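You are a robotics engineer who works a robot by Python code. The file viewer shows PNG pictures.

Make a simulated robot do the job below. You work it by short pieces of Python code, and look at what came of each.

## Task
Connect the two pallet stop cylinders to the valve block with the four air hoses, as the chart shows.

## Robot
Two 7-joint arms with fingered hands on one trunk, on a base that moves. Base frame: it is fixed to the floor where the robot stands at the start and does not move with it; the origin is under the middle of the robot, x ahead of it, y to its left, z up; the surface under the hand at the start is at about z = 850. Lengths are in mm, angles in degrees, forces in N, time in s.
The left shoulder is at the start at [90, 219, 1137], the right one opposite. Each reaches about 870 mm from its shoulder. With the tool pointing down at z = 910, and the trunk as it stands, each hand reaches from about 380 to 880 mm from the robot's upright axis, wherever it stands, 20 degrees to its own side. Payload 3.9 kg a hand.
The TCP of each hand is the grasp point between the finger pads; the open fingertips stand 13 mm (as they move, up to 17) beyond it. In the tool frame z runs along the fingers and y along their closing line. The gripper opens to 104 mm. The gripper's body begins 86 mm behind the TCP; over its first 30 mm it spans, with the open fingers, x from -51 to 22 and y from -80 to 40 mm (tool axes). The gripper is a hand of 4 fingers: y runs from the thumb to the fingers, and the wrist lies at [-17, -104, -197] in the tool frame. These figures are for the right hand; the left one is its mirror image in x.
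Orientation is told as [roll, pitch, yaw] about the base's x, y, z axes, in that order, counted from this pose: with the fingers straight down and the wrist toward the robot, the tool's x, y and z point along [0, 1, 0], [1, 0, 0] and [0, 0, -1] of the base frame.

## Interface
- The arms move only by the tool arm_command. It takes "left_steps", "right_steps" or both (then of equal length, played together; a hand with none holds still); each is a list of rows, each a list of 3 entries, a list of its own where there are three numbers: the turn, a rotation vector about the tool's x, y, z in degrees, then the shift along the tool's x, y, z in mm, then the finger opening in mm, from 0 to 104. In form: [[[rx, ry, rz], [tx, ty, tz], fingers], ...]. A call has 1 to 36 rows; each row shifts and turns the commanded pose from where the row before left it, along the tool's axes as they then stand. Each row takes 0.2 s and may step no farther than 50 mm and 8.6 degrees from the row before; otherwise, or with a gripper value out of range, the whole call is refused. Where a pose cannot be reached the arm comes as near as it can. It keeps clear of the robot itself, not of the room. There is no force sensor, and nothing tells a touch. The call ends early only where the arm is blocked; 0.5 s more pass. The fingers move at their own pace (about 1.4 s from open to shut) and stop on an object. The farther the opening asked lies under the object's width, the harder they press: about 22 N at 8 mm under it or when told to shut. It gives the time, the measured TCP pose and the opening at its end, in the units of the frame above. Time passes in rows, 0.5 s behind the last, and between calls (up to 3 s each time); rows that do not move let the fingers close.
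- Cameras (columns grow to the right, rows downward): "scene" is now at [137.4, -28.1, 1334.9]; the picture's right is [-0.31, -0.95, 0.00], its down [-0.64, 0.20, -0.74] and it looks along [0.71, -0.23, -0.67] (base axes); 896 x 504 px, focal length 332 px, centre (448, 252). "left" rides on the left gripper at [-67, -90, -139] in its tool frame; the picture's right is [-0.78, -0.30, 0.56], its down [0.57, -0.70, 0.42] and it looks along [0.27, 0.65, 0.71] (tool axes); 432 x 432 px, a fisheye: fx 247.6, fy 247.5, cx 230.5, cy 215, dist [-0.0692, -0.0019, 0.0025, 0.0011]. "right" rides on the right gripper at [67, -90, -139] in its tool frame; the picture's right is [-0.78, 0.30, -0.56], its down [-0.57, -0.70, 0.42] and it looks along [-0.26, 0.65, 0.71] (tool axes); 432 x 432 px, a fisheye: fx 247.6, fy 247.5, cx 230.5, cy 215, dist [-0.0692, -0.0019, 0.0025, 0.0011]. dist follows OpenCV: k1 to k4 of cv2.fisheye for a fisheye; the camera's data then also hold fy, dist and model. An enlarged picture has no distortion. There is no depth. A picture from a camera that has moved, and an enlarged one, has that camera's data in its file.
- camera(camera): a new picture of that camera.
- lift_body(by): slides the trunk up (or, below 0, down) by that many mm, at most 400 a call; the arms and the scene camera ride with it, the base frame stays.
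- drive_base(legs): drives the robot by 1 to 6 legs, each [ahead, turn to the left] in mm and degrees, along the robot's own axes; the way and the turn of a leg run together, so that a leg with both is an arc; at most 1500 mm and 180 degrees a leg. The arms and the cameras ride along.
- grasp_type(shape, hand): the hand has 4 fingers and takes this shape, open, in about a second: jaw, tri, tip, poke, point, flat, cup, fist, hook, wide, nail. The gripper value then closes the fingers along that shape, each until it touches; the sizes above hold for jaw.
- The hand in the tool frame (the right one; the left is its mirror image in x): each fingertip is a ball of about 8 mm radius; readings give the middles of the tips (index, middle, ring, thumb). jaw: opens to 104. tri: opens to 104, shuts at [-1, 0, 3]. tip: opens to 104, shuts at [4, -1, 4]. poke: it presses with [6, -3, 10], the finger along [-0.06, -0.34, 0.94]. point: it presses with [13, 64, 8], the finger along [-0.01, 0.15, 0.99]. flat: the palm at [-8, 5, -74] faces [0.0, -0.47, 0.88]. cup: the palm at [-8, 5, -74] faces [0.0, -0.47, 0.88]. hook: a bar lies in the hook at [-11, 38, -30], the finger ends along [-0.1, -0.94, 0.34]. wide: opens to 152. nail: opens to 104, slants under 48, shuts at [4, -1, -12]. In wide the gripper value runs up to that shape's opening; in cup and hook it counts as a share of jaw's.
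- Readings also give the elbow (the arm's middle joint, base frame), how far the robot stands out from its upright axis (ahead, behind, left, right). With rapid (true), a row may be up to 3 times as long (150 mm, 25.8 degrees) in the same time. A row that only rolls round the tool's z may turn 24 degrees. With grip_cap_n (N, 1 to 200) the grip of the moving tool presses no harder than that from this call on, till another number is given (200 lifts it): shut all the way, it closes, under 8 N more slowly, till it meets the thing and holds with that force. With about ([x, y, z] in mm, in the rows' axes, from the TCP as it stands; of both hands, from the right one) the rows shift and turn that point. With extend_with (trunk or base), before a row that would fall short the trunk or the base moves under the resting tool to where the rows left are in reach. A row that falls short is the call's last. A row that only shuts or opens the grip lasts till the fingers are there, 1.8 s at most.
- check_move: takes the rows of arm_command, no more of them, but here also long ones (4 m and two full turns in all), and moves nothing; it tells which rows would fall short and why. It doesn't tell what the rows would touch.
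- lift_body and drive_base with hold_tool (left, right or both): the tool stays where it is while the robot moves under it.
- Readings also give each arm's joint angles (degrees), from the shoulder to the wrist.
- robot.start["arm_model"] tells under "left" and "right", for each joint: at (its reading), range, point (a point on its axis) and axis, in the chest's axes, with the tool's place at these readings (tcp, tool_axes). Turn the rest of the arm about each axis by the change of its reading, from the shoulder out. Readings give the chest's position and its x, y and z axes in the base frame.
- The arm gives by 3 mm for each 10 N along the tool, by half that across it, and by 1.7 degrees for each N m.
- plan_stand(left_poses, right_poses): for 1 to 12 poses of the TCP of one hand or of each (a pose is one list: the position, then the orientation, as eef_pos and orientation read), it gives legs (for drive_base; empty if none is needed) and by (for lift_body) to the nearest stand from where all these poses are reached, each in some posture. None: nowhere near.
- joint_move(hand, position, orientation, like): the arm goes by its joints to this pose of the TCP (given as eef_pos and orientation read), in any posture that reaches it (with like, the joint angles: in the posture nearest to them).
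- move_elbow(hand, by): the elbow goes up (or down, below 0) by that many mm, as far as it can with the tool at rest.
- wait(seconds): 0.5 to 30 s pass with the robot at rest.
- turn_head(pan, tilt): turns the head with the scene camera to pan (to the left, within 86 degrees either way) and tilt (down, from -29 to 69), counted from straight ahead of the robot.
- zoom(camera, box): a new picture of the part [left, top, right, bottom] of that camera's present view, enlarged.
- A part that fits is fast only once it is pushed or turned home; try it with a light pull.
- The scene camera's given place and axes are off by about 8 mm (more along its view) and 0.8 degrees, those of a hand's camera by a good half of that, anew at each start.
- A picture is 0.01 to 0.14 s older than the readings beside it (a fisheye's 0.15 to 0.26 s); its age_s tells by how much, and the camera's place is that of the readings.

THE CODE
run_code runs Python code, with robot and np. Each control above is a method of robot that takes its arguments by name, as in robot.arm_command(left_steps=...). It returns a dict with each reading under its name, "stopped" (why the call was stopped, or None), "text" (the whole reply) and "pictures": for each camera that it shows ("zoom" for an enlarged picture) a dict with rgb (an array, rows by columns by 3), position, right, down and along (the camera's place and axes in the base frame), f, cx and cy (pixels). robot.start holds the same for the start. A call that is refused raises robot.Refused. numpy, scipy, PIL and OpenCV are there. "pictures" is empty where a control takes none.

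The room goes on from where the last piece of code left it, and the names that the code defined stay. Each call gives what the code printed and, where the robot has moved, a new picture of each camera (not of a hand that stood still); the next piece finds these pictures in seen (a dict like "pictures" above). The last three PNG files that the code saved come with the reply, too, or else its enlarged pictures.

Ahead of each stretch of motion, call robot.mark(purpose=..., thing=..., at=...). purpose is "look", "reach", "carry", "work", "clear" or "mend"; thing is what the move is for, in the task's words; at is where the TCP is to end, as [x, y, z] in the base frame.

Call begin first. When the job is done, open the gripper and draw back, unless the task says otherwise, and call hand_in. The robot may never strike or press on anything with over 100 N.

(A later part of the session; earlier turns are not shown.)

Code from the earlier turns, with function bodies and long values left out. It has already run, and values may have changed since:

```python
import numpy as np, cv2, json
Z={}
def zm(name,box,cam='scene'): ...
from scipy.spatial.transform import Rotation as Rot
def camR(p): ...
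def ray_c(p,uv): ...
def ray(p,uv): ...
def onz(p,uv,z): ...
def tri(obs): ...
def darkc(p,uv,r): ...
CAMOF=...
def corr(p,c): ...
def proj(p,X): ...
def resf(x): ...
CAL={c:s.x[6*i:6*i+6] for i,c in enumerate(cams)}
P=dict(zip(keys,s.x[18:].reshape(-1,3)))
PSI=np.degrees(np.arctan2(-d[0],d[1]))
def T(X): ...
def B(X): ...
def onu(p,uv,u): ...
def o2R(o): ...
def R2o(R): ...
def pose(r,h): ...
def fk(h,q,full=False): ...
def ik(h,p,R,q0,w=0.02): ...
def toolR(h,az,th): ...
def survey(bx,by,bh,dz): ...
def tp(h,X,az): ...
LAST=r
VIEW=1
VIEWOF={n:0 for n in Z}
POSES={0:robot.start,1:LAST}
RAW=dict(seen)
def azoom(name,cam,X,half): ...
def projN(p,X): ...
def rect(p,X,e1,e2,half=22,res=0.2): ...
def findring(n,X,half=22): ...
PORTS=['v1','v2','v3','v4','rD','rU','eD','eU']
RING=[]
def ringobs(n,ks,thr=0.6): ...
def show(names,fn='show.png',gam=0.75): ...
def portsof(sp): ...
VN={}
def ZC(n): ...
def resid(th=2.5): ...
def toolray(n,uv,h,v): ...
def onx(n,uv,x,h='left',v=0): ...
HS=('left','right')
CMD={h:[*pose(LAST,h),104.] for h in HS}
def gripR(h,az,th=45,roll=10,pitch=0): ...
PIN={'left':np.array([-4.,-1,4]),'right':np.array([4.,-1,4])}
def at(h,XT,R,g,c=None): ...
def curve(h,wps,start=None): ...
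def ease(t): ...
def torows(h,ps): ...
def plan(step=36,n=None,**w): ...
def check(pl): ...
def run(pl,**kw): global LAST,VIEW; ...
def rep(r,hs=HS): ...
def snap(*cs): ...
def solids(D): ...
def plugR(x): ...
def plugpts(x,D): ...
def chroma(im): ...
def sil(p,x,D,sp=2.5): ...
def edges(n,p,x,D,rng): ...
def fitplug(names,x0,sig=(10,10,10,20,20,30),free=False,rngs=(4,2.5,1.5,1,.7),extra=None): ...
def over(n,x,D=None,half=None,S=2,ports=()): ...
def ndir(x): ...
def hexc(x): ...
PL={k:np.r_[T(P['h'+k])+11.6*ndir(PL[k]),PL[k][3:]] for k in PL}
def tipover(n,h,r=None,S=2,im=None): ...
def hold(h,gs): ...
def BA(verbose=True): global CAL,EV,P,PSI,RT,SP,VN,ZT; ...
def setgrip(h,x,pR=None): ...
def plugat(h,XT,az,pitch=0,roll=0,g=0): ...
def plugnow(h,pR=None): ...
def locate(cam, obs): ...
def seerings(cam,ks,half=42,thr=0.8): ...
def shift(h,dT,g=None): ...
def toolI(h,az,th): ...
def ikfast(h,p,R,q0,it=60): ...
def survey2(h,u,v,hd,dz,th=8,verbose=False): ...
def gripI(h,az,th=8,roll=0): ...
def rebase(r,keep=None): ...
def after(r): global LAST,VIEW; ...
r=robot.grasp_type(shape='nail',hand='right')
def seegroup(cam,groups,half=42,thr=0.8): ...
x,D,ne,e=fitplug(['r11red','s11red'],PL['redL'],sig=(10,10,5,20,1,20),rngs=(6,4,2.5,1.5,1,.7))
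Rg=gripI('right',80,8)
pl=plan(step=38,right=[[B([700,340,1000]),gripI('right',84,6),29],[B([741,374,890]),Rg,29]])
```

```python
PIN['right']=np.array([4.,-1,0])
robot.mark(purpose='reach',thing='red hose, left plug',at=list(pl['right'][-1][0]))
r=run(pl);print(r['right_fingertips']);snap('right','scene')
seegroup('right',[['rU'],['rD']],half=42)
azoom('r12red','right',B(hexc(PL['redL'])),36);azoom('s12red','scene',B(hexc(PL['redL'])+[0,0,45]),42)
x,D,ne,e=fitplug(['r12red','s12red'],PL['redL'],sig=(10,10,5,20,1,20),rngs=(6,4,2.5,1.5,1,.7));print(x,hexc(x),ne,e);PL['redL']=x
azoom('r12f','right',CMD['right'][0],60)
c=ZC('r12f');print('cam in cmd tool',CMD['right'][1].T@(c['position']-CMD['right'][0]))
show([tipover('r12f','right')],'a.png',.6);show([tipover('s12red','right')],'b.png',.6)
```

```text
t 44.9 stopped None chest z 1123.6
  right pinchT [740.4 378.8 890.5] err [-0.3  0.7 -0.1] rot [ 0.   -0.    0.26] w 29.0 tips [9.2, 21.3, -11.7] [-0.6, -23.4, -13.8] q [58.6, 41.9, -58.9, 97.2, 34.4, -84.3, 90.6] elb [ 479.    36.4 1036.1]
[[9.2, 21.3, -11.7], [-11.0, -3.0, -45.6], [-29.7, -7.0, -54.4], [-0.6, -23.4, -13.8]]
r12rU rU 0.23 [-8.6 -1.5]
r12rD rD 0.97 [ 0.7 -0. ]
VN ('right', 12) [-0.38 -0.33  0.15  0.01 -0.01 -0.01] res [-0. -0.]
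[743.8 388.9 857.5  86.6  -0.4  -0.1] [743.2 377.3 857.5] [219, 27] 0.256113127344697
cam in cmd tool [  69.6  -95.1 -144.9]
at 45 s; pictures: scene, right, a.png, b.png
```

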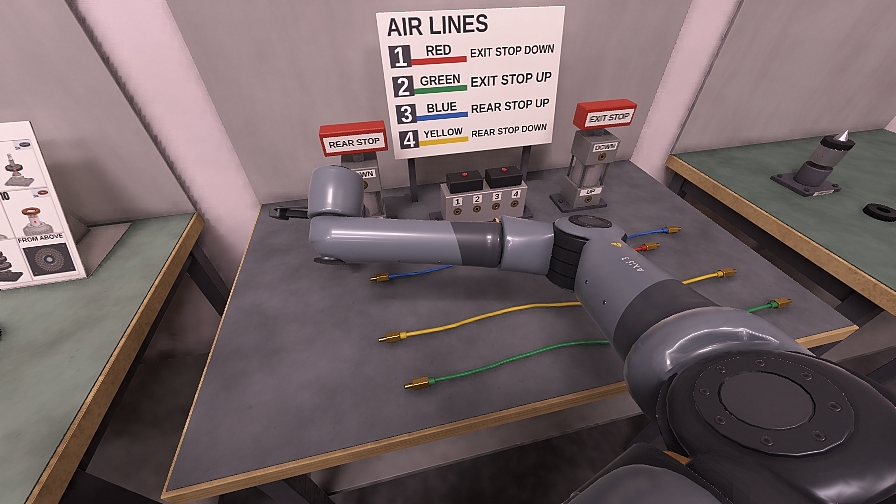

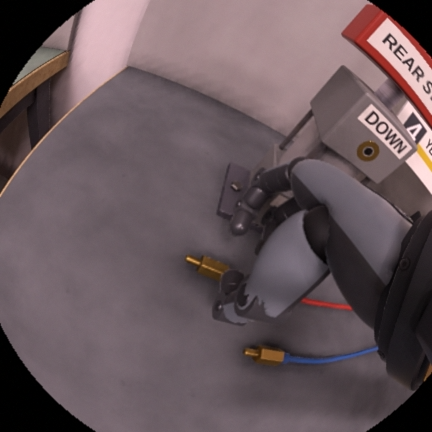

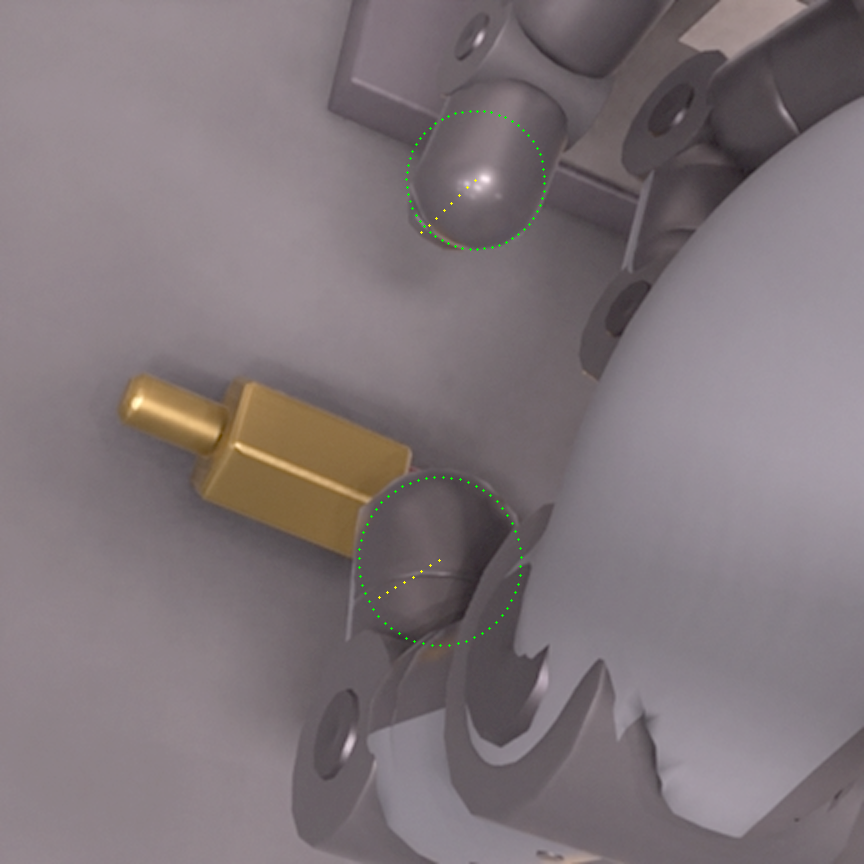

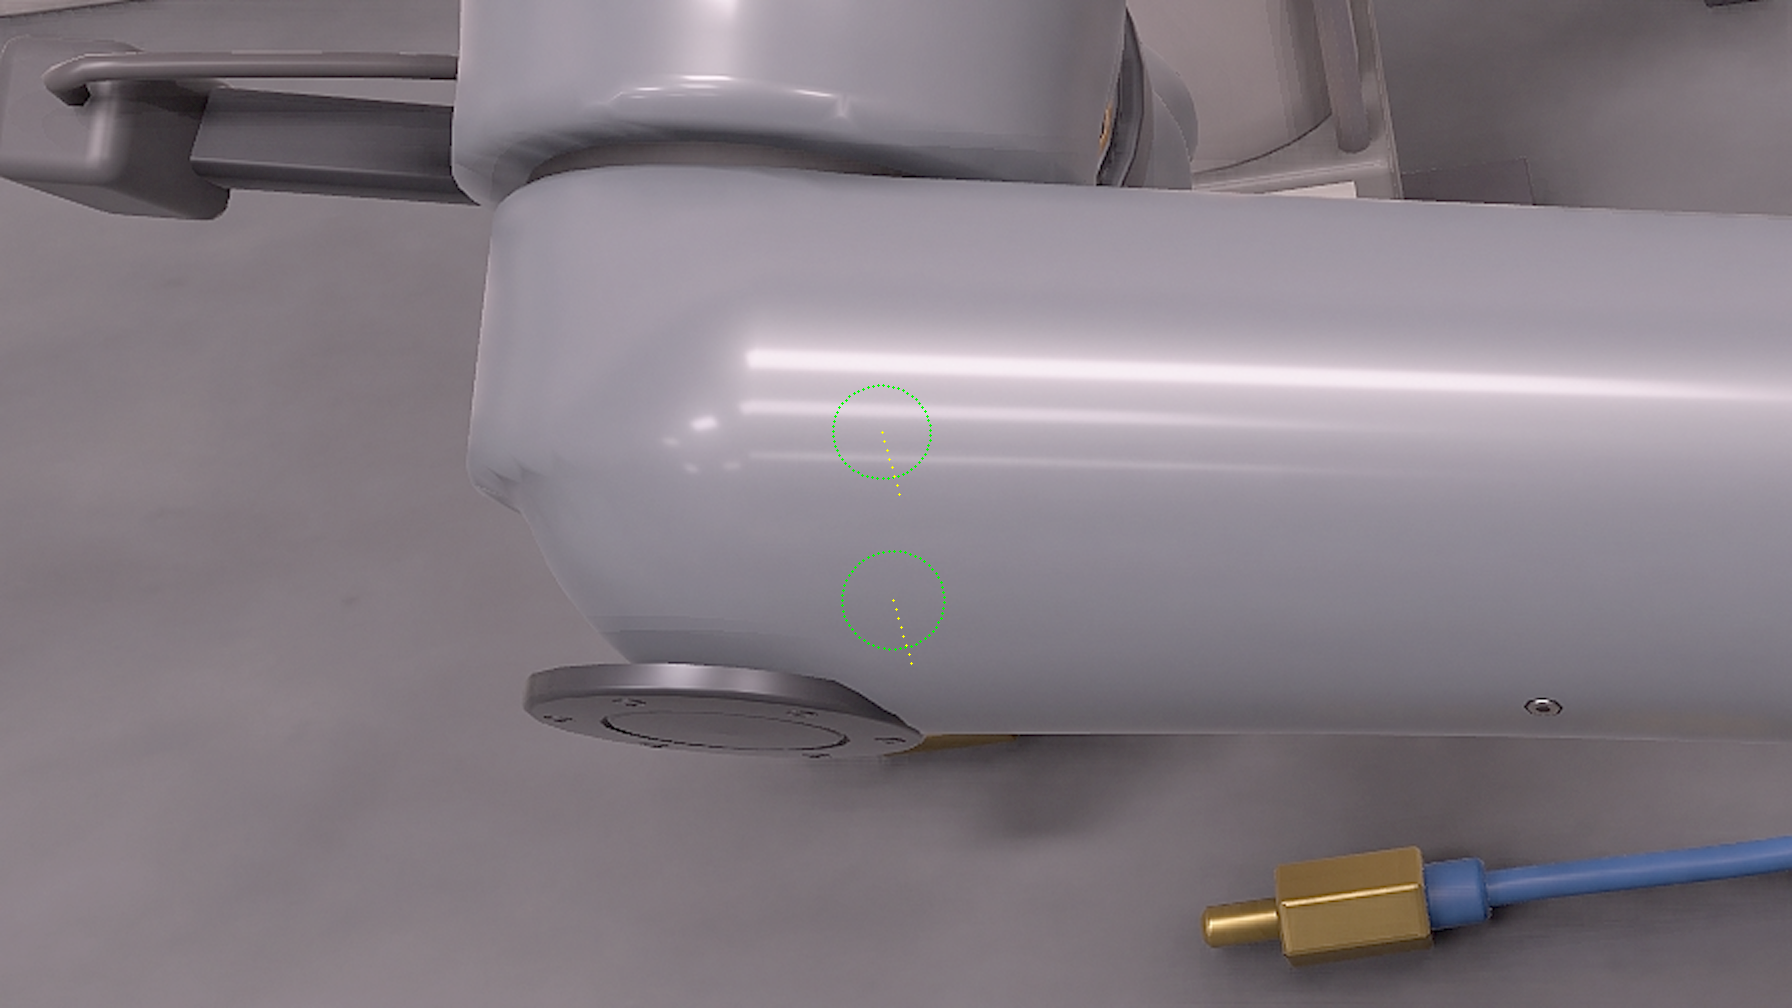

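```python
def tray(n,uv,h,S=2):
    p,R=CMD[h][:2];o,d=ray(ZC(n),np.array(uv)/S);return R.T@(o-p),R.T@d
for nm,uv,xs in [('midDIP',(630,310),(-1,-3,-5)),('midPIP',(675,110),(-1,-3,-5)),('idxDIP',(474,36),(20,18,16)),('thDIP',(337,735),(13,11,9)),('thDIPedge',(293,800),(13,11,9)),('thMCP',(525,690),(17,14,11)),('thMCPedge',(446,760),(17,14,11))]:
    o,d=tray('r12f',uv,'right');print(nm,[o+d*(x-o[0])/d[0] for x in xs])
zm('r12g',[200,140,380,320],'right');CAMOF['r12g']='right';VIEWOF['r12g']=VIEW
zm('r12t',[190,230,300,340],'right');CAMOF['r12t']='right';VIEWOF['r12t']=VIEW
show([tipover('r12g','right'),tipover('r12t','right')],'a.png',.6)
```

```text
midDIP [array([ -1. ,  -0. , -33.5]), array([ -3. ,   2.7, -30.3]), array([ -5. ,   5.4, -27.2])]
midPIP [array([ -1. ,  29.4, -31.5]), array([ -3. ,  32.9, -28.3]), array([ -5. ,  36.5, -25. ])]
idxDIP [array([ 20. ,  31.6, -19.3]), array([ 18. ,  36.7, -14.2]), array([16. , 41.8, -9.2])]
thDIP [array([ 13. , -50.9, -31.2]), array([ 11. , -49.3, -27.2]), array([  9. , -47.7, -23.2])]
thDIPedge [array([ 13. , -55.6, -27.7]), array([ 11. , -54.3, -23.6]), array([  9. , -52.9, -19.4])]
thMCP [array([ 17. , -54.3, -61.8]), array([ 14. , -52. , -57.1]), array([ 11. , -49.7, -52.4])]
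thMCPedge [array([ 17. , -58. , -55.1]), array([ 14. , -55.8, -49.9]), array([ 11. , -53.7, -44.8])]
at 45 s; pictures: a.png
```

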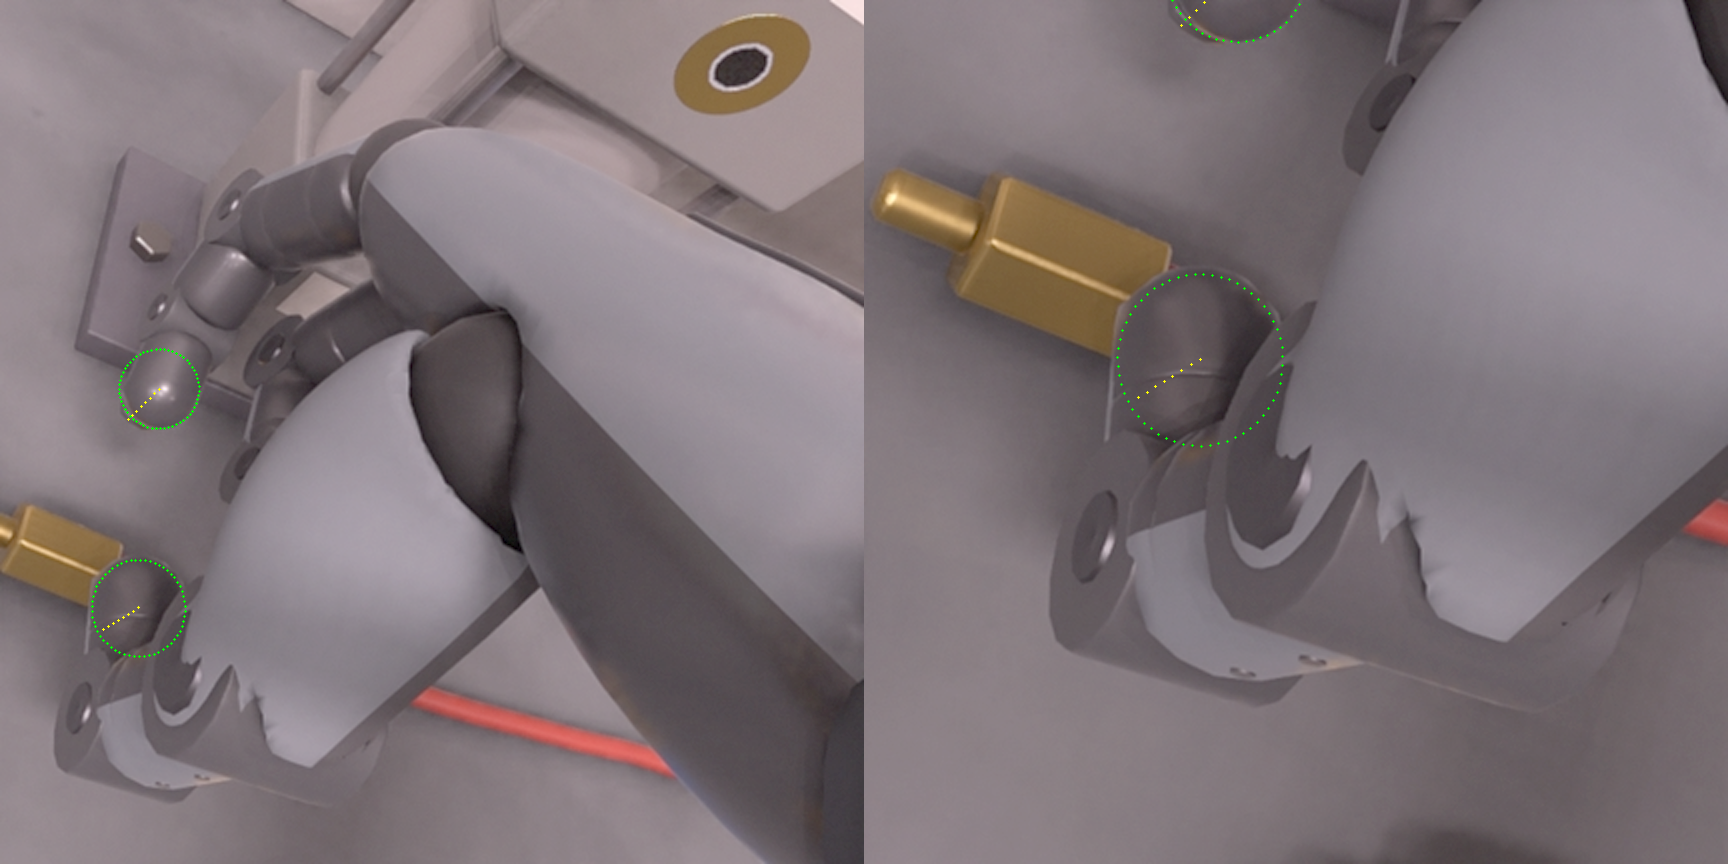

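```python
PIN['right']=np.array([4.,-0.8,-12.6]);PIN['left']=np.array([-4.,-0.8,-12.6])
x=PL['redL'];g=x[:3]-17*ndir(x);print(g)
Rg=gripI('right',x[3]-13,9,-1)
pl=plan(step=10,right=[at('right',[g[0],g[1],875],Rg,29),at('right',[g[0],g[1],856.6],Rg,29)])
robot.mark(purpose='reach',thing='red hose, left plug',at=list(pl['right'][-1][0]))
r=run(pl);snap('right');seegroup('right',[['rD']],half=42)
azoom('r13f','right',B(g),45)
c=ZC('r13f');print('cam in cmd tool',CMD['right'][1].T@(c['position']-CMD['right'][0]))
x,D,ne,e=fitplug(['r13f'],PL['redL'],sig=(2,2,2,5,1,10));print(x,ne,e)
show([tipover('r13f','right')],'a.png',.6)
```

```text
[742.8 371.9 857.6]
t 46.9 stopped None chest z 1123.9
  right pinchT [743.7 371.4 858.5] err [ 0.8 -0.5  1.9] rot [0.   0.   0.03] w 28.9 tips [9.2, 21.3, -11.7] [-0.6, -23.4, -13.8] q [55.7, 39.5, -62.4, 93.9, 28.4, -83.3, 98.9] elb [ 474.2   38.3 1018.4]
r13rD rD 0.96 [-0.4  0.6]
VN ('right', 13) [ 0.46 -0.1  -0.48  0.01  0.01  0.  ] res [ 0.1 -0. ]
cam in cmd tool [  69.8  -94.7 -146.7]
[742.5 389.7 859.6  87.5   0.2  -1. ] [252] 0.3421324849143394
at 47 s; pictures: scene, right, a.png
```

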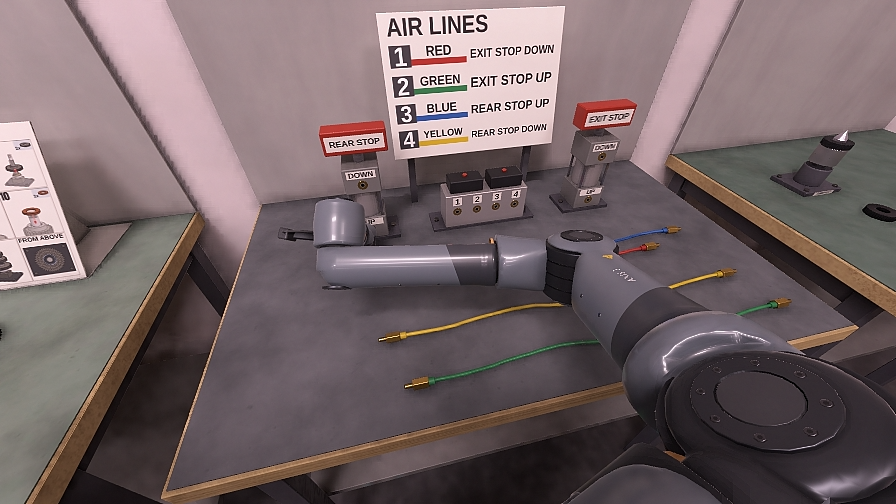

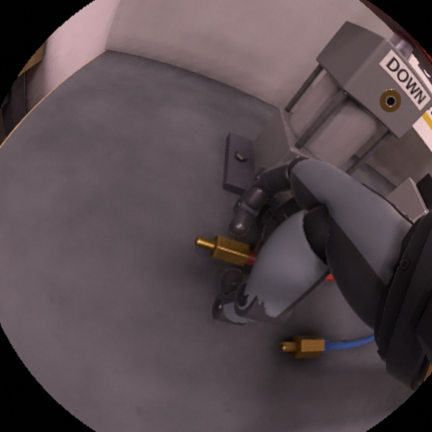

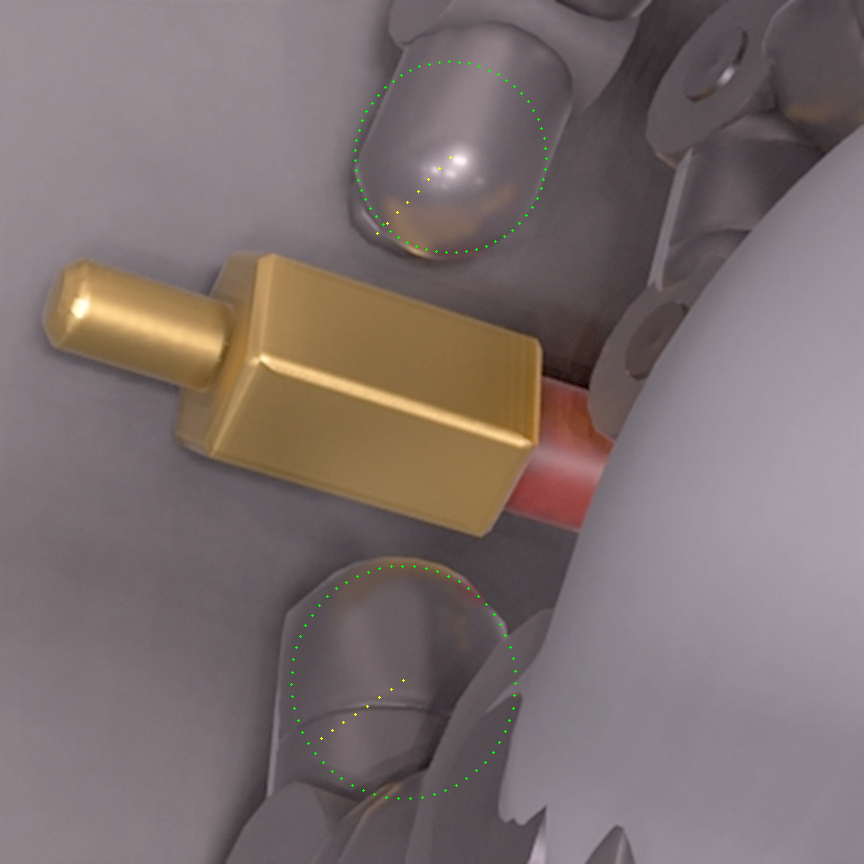

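```python
w=shift('right',[-0.4,0,-1.8],28)
r=run({'right':[w,[w[0],w[1],0]]},grip_cap_n=6);snap('right');seegroup('right',[['rD']],half=42)
azoom('r14f','right',B(g),45)
c=ZC('r14f');print('cam in cmd tool',CMD['right'][1].T@(c['position']-CMD['right'][0]))
x,D,ne,e=fitplug(['r14f'],PL['redL'],sig=(2,2,2,5,5,20));print(x,ne,e)
show([tipover('r14f','right')],'a.png',.6)
```

```text
t 48.6 stopped None chest z 1121.7
  right pinchT [742.4 373.2 857. ] err [-0.   1.3  2.2] rot [0.12 0.07 0.13] w 13.9 tips [8.4, 11.7, -11.6] [1.4, -17.1, -14.1] q [55.6, 39.4, -62.5, 93.9, 28.3, -83.2, 99.0] elb [ 473.8   40.6 1018.3]
r14rD rD 0.97 [-0.2 -0.6]
VN ('right', 14) [-0.19  0.39  0.42 -0.01 -0.01  0.  ] res [-0.   0.1]
cam in cmd tool [  70.2  -94.8 -147.1]
[740.4 389.  859.4  90.8   0.   -0.4] [188] 0.38500538528873623
at 49 s; pictures: scene, right, a.png
```

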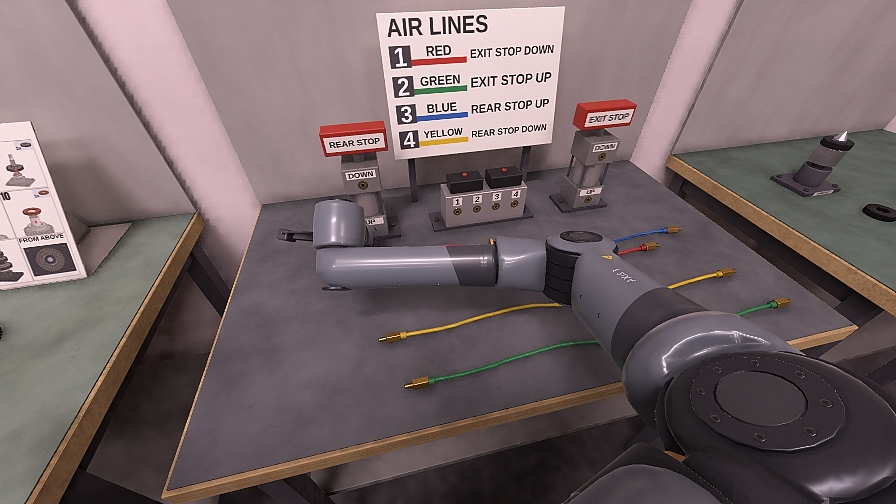

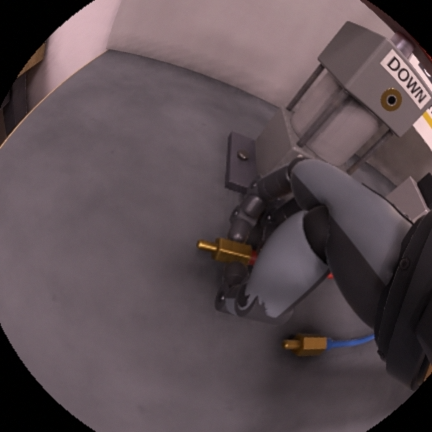

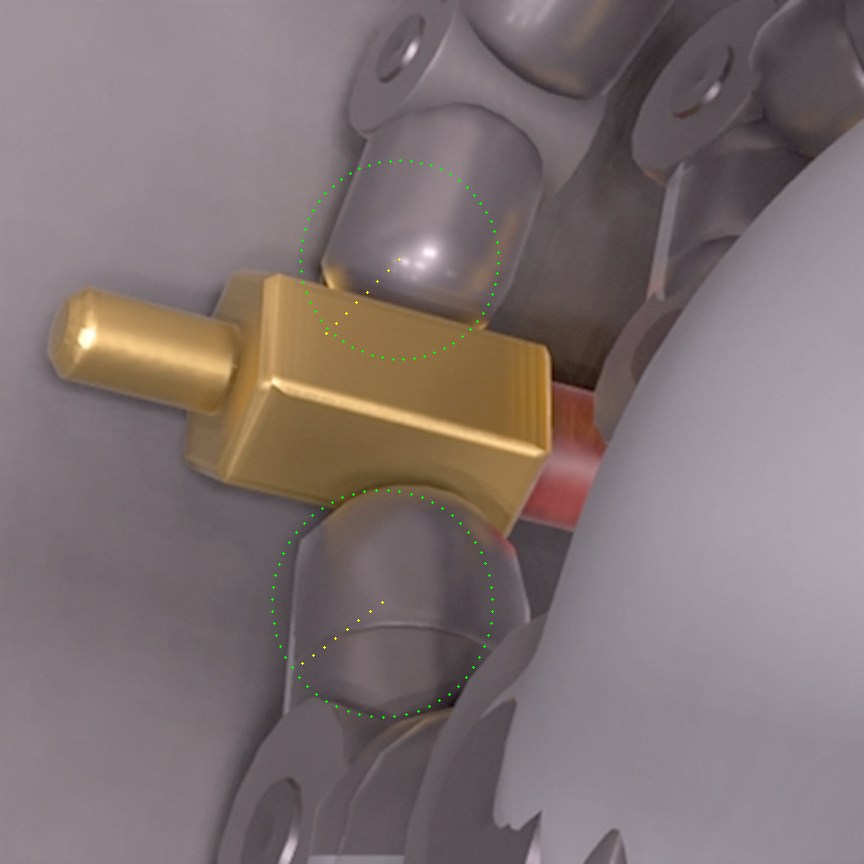

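```python
XIN=x.copy()
robot.mark(purpose='carry',thing='red hose, left plug to valve port 1',at=list(shift('right',[0,0,28])[0]))
r=run({'right':[shift('right',[0,0,d]) for d in (5,12,20,28)]});snap('right');seegroup('right',[['rD']],half=42)
x0=XIN+np.array([0,0,25,0,0,0]);azoom('r15f','right',B(x0[:3]-12*ndir(x0)),45)
c=ZC('r15f');print('cam in cmd tool',CMD['right'][1].T@(c['position']-CMD['right'][0]))
x,D,ne,e=fitplug(['r15f'],x0,sig=(2,2,2,5,10,20));print(x,ne,e)
show([tipover('r15f','right'),over('r15f',x,half=432)],'a.png',.6)
```

```text
t 49.7 stopped None chest z 1123.7
  right pinchT [742.9 372.9 882.6] err [ 0.4  1.  -0.2] rot [ 0.12  0.07 -0.07] w 13.1 tips [8.4, 11.7, -11.6] [0.4, -17.7, -12.8] q [56.9, 40.1, -60.5, 95.6, 30.0, -85.8, 97.7] elb [ 477.    37.8 1026.8]
r15rD rD 0.97 [-0.2 -4. ]
VN ('right', 15) [-1.63  2.12  2.68 -0.04 -0.05  0.01] res [-0.1  0.1]
cam in cmd tool [  68.9  -95.2 -139.9]
[741.1 388.2 876.7  90.    2.1  -5.2] [207] 0.5156406153748189
at 50 s; pictures: scene, right, a.png
```

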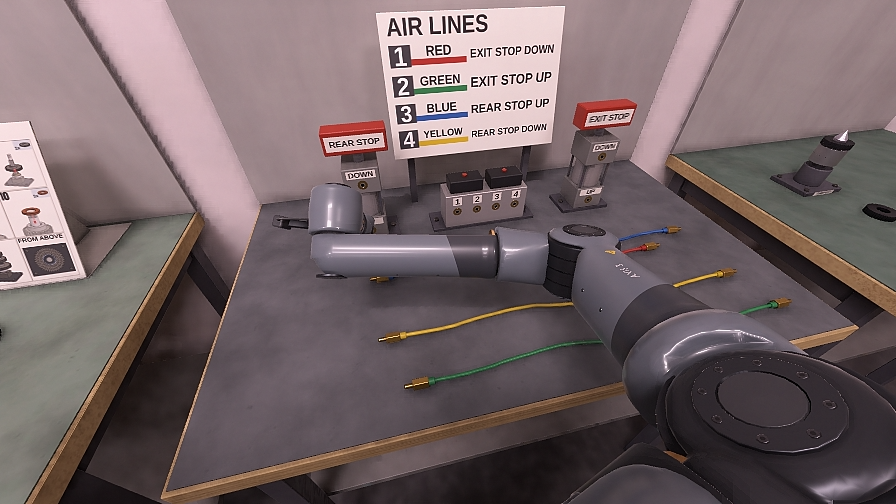

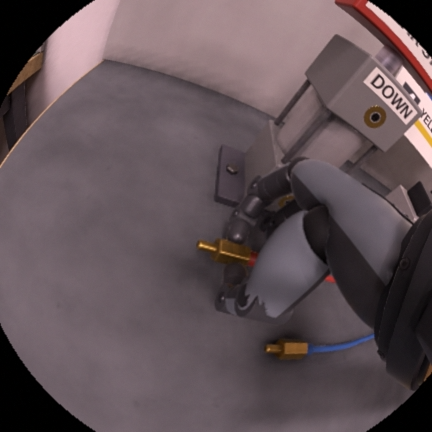

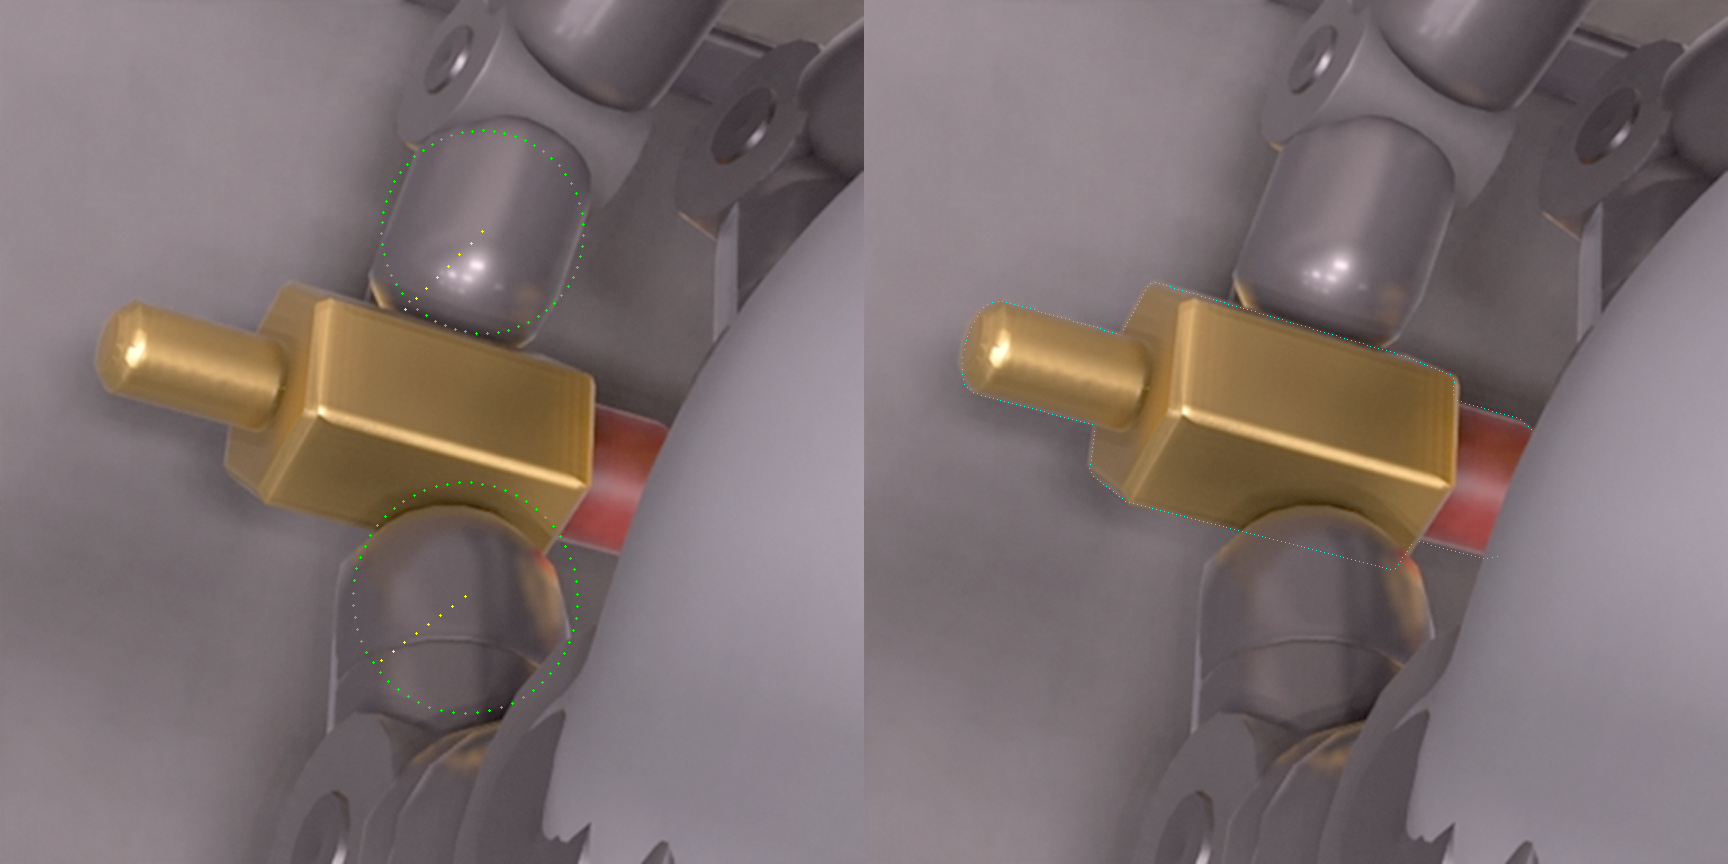

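```python
RING[:]=[o for o in RING if o[0]!='r15rD']
r=robot.camera(camera='right');print(r['text'][:900]);VIEW+=1;POSES[VIEW]=LAST;RAW['right']=r['pictures']['right']
seegroup('right',[['rD']],half=42)
azoom('r16f','right',B(x0[:3]-12*ndir(x0)),45)
c=ZC('r16f');print('cam in cmd tool',CMD['right'][1].T@(c['position']-CMD['right'][0]))
x,D,ne,e=fitplug(['r16f'],x0,sig=(2,2,2,5,10,20));print(x,ne,e)
show([tipover('r16f','right'),over('r16f',x,half=432)],'a.png',.6)
```

```text
taken
r16rD rD 0.97 [-0.2 -4. ]
VN ('right', 16) [-1.63  2.12  2.68 -0.04 -0.05  0.01] res [-0.1  0.1]
cam in cmd tool [  68.9  -95.2 -139.9]
[741.  388.3 877.   90.1   2.3  -4.9] [209] 0.510883467687008
at 50 s; pictures: a.png
```

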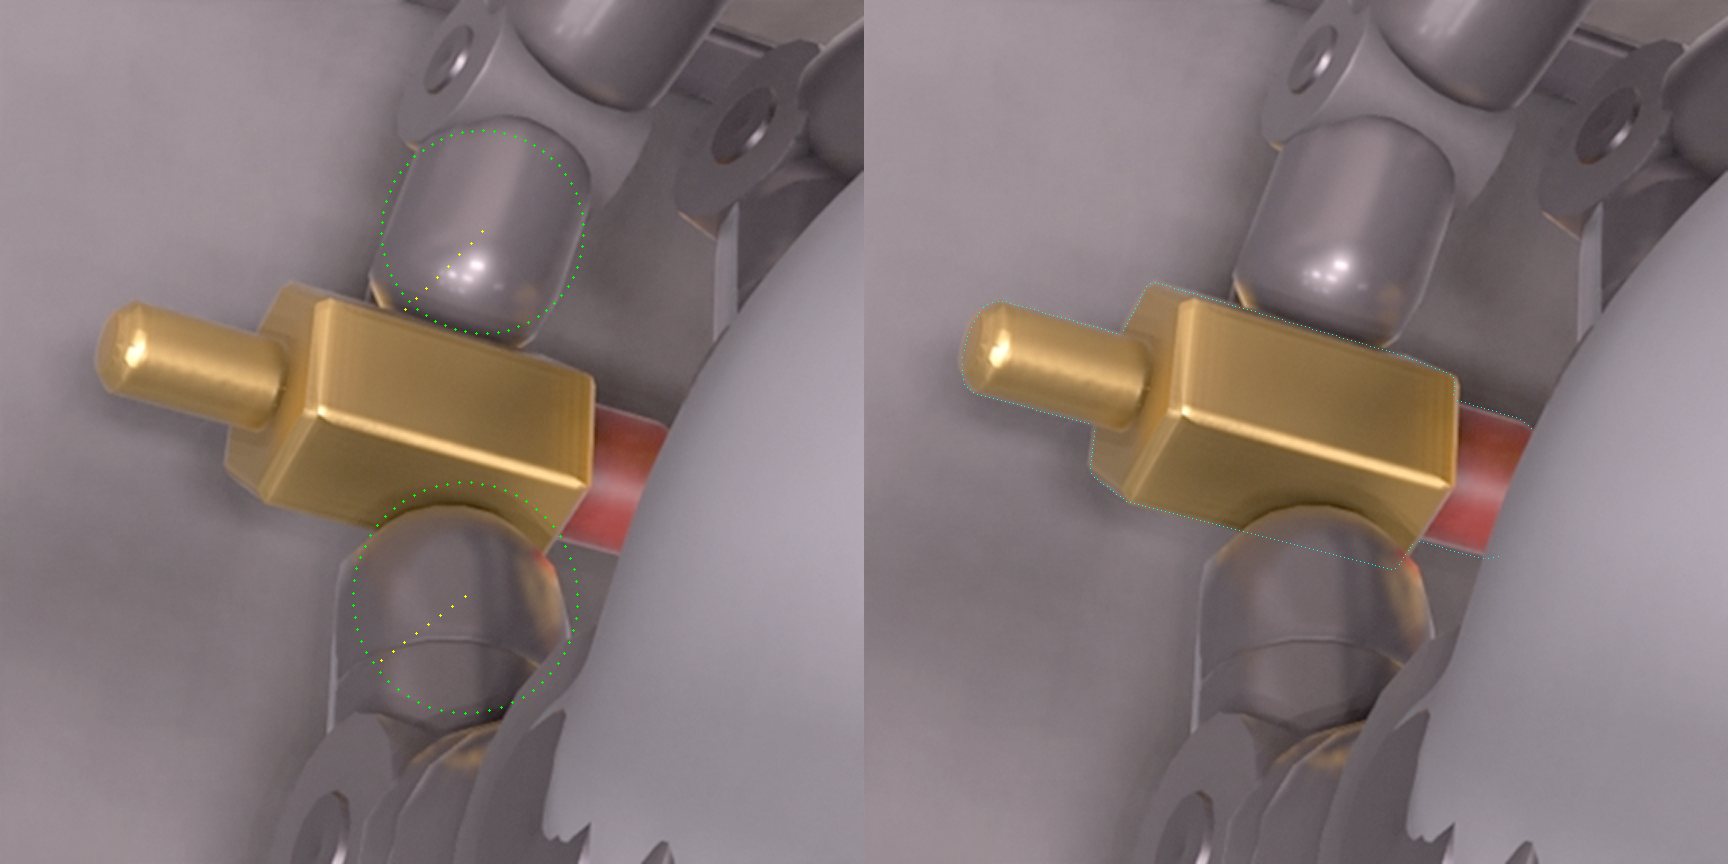

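```python
RING[:]=[o for o in RING if o[0]!='r16rD']
NOM={}
for h in HS:
    ps=[];Rs=[]
    for v in sorted(set(VIEWOF[n] for n in Z if CAMOF.get(n)==h and n in VIEWOF)):
        n=[n for n in Z if CAMOF.get(n)==h and VIEWOF.get(n)==v][0];p,R=pose(POSES[v],h);ps.append(R.T@(Z[n]['position']-p));Rs.append(R.T@camR(Z[n]))
    NOM[h]=(np.mean(ps,0),Rot.from_matrix(Rs).mean().as_matrix());print(h,NOM[h][0],np.std(ps,0))
NOM={'left':(np.array([-67.4,-90.3,-138.7]),NOM['left'][1]),'right':(np.array([67.4,-90.3,-138.7]),NOM['right'][1])}
def CT(h): return NOM[h][0]+NOM[h][1]@CAL[h][:3],NOM[h][1]@Rot.from_rotvec(np.radians(CAL[h][3:])).as_matrix()
def pin2cmd(h,n,pR=None):
    # take this view's camera pose from the commanded tool pose
    p,R=pR or CMD[h][:2];o,Rc=CT(h);R0_=camR(Z[n]);t=R0_.T@(p+R@o-Z[n]['position']);rv=np.degrees(Rot.from_matrix(R0_.T@R@Rc).as_rotvec())
    VN[(h,VIEWOF[n])]=np.r_[t,rv]-CAL[h]
def truepose(h,n):
    c=ZC(n);o,Rc=CT(h);R=camR(c)@Rc.T;return c['position']-R@o,R
def tipov(n,h,S=2,im=None):
    p,R=truepose(h,n);rr={h+'_eef_pos':p,h+'_orientation':R2o(R),h+'_fingertips':LAST[h+'_fingertips']};return tipover(n,h,rr,S,im)
def inhand(h,x,n):
    p,R=truepose(h,n);Rp=plugR(np.r_[x[:5],0]);op=B(x[:3])
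    print('  tips in plug frame',[Rp.T@(p+R@np.array(LAST[h+'_fingertips'][i])-op) for i in (0,3)],'origin in tool',R.T@(op-p),'dir',np.array2string(R.T@Rp[:,0],precision=3),'roll %.1f'%x[5])
print(CT('right')[0],CT('left')[0]);inhand('right',x,'r16f');xa=x.copy();setgrip('right',x,truepose('right','r16f'))
r=run({'right':hold('right',[0,0,0])},grip_cap_n=20);snap('right')
x0=plugnow('right');azoom('r17f','right',B(x0[:3]-12*ndir(x0)),45);pin2cmd('right','r17f')
x,D,ne,e=fitplug(['r17f'],x0,sig=(2,2,2,5,10,20));print(x,ne,e);inhand('right',x,'r17f')
show([tipov('r17f','right',im=over('r17f',x,half=432))],'a.png',.6)
```

```text
left [ -67.5  -90.6 -138.3] [1.2 0.9 0.5]
right [  67.5  -88.6 -138.9] [0.6 0.8 0.6]
[  69.1  -97.1 -144.3] [ -63.3  -82.4 -131.7]
  tips in plug frame [array([-15.7, -16.5,   1.8]), array([-15.1,  14. ,   1.3])] origin in tool [18.5 -8.6 -9.1] dir [ 0.953 -0.284  0.106] roll -4.9
t 50.5 stopped None chest z 1123.7
  right pinchT [743.  373.2 882.3] err [ 0.5  1.2 -0.4] rot [-0.16  0.15  0.02] w 11.2 tips [7.5, 10.9, -11.8] [0.5, -17.5, -12.6] q [56.9, 40.1, -60.5, 95.5, 30.0, -85.8, 97.7] elb [ 477.    37.8 1026.8]
[739.1 387.8 881.1  90.8   2.   -5.1] [209] 0.48705171545445103
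  tips in plug frame [array([-16. , -15.4,   2.2]), array([-14.3,  13.8,   1.4])] origin in tool [17.9 -8.6 -8.8] dir [ 0.949 -0.294  0.11 ] roll -5.1
at 51 s; pictures: scene, a.png
```

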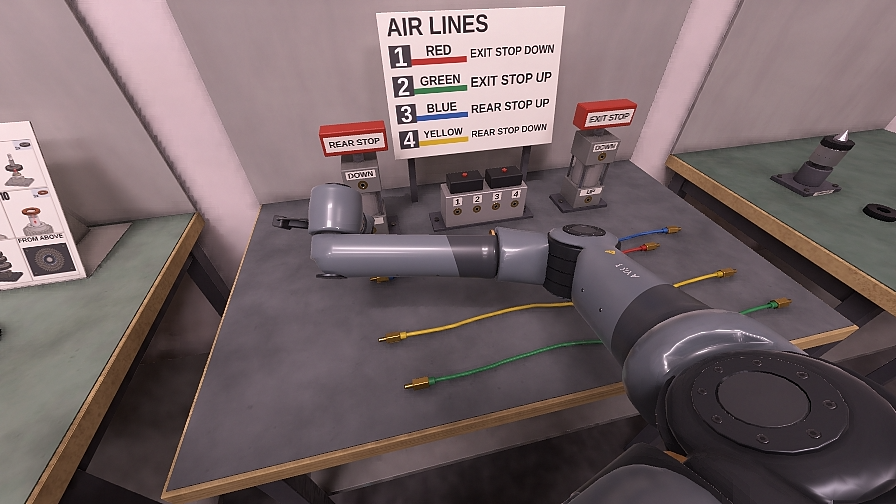

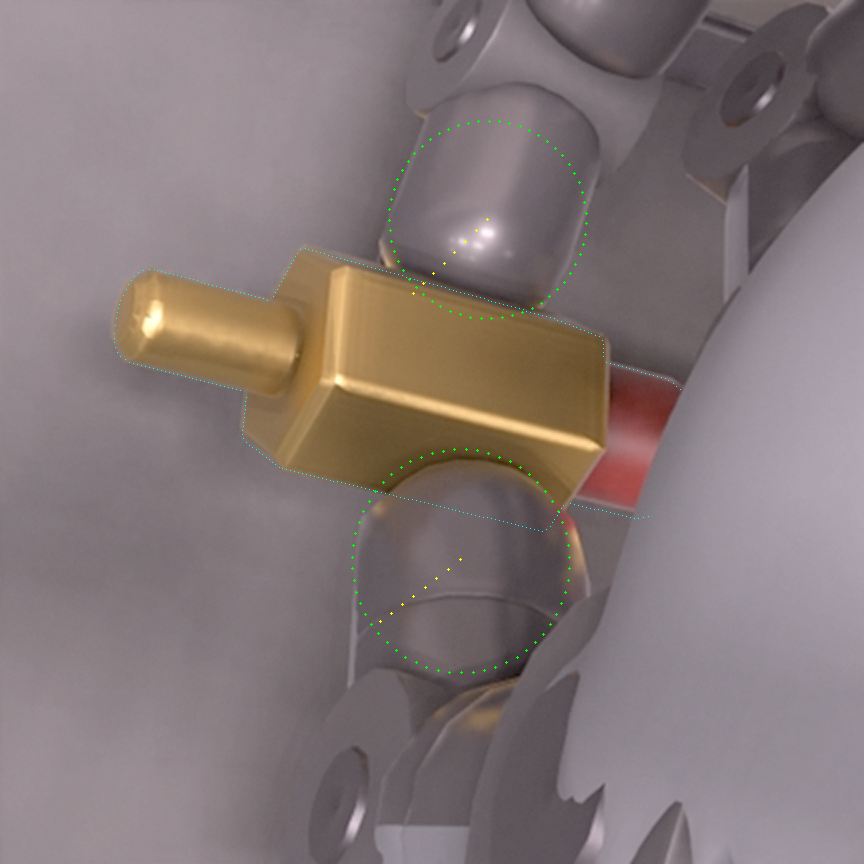

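```python
NOM['right']=(np.array([67.5,-89.2,-138.9]),NOM['right'][1]);NOM['left']=(np.array([-67.2,-90.4,-138.4]),NOM['left'][1])
pin2cmd('right','r17f');x,D,ne,e=fitplug(['r17f'],x,sig=(2,2,2,5,10,20));inhand('right',x,'r17f');setgrip('right',x)
snap('scene');p,R=CMD['right'][:2];cw=p+R@CT('right')[0]
azoom('s17c','scene',cw,30);c=ZC('s17c');im=Z['s17c']['rgb'].copy();nd=plugR(x)[:,0]
for d in range(0,41,5):
    q=projN(c,cw+d*nd);cv2.circle(im,(int(q[0]),int(q[1])),2,(0,255,0),-1)
show([im],'a.png',.6)
# chart plane
azoom('s17ch','scene',B([900,225,1020]),42);show(['s17ch'],'b.png')
w=plugat('right',T(P['v1']),0);print('camera at port 1',T(w[0]+w[1]@CT('right')[0]),'wrist',T(w[0]+w[1]@[-17,-104,-197]))
print('chart',T(tri([(ZC('rear'),(465,209)),(ZC('lr'),(226,45))])[0]))
S0=corr(robot.start['pictures']['scene'],CAL['scene']);S1=corr(RAW['scene'],CAL['scene'])
print('chart top left',T(tri([(S0,(271,11.3)),(S1,(376,14))])[0]),'bottom left',T(tri([(S0,(304.5,152)),(S1,(394.5,159))])[0]))
```

```text
tips in plug frame [array([-15.7, -14.3,   2. ]), array([-14.1,  14.9,   1.2])] origin in tool [18.  -7.4 -9. ] dir [ 0.949 -0.294  0.11 ] roll -5.2
camera at port 1 [ 863.9  203.6 1037.8] wrist [ 778.7  239.4 1079.1]
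chart [903.6 246.  993.9]
chart top left [ 961.6  246.3 1256.1] bottom left [906.  247.7 993.7]
at 51 s; pictures: a.png, b.png
```

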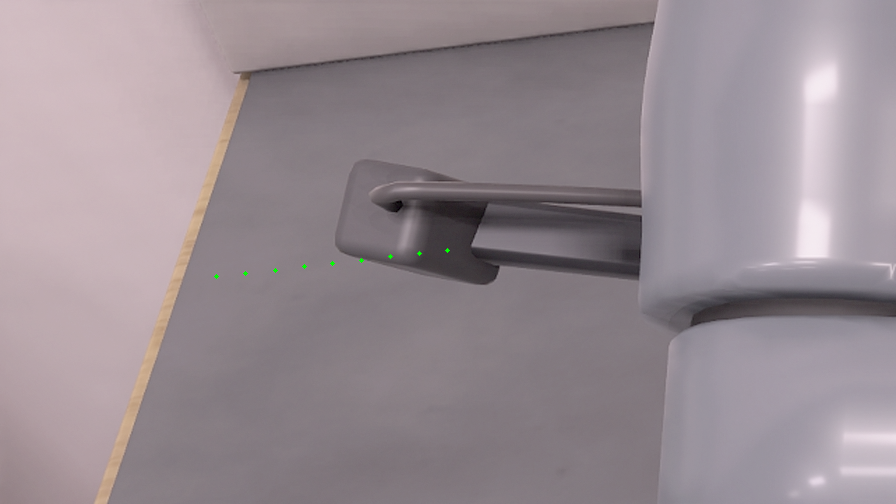

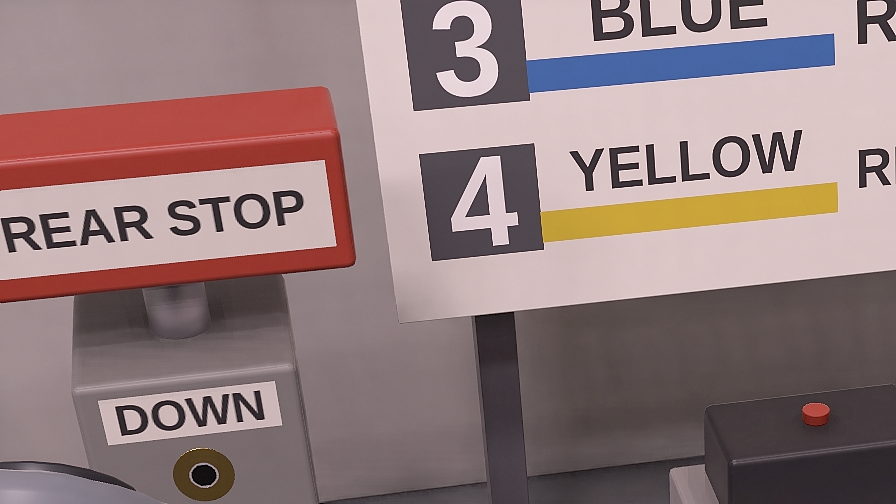

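```python
def chest(r=None):
    r=r or LAST;return np.array(r['chest position']),np.array(r['chest axes']).T
def armgeo(h,q,r=None):
    c,Rc=chest(r);p,R,pts,ax=fk(h,q,True);pts=pts@Rc.T+c;ax=ax@Rc.T;w=pts[5];a6=ax[5];a5=ax[4]
    off=(pts[4]-w)-((pts[4]-w)@a5)*a5;s=np.sign(off@a6);a6=a6*s;fe=w+off
    if (pts[4]-fe)@a5<0:a5=-a5
    ha=(Rc@R)@np.array([0,.6,.8])
    return [(w-38*a6,w+30*a6,44),(w+30*a6,fe+38*a6,36),(fe,fe+230*a5,38),(w,w+85*ha,33)],pts
def cylpts(a,b,r,n=20,m=5):
    d=(b-a)/np.linalg.norm(b-a);e1=np.cross(d,[.1,.2,.9]);e1/=np.linalg.norm(e1);e2=np.cross(d,e1);t=np.linspace(0,2*np.pi,n,endpoint=False)[:,None]
    return np.concatenate([a+(b-a)*k+r*(np.cos(t)*e1+np.sin(t)*e2) for k in np.linspace(0,1,m)])
G,pts=armgeo('right',LAST['right_joint angles'])
azoom('s17w','scene',pts[5]+[0,0,-30],75);c=ZC('s17w');im=Z['s17w']['rgb'].copy()
for (a,b,rr),col in zip(G,[(0,255,0),(255,255,0),(0,255,255),(255,0,255)]):
    for q in projN(c,cylpts(a,b,rr,60,2)): cv2.circle(im,(int(q[0]),int(q[1])),1,col,-1)
show([im],'a.png',.7)
print('head',T(tri([(ZC('s17ch'),(357,265)),(ZC('rear'),(386,176))])[0]),T(tri([(ZC('s17ch'),(343,140)),(ZC('rear'),(368,116))])[0]),'blk',T(tri([(ZC('s17ch'),(295,367)),(ZC('rear'),(355,222))])[0]))
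```

```text
head [ 825.9  261.5 1052.5] [ 829.6  260.7 1089.9] blk [ 816.1  286.1 1026.5]
at 51 s; pictures: a.png
```

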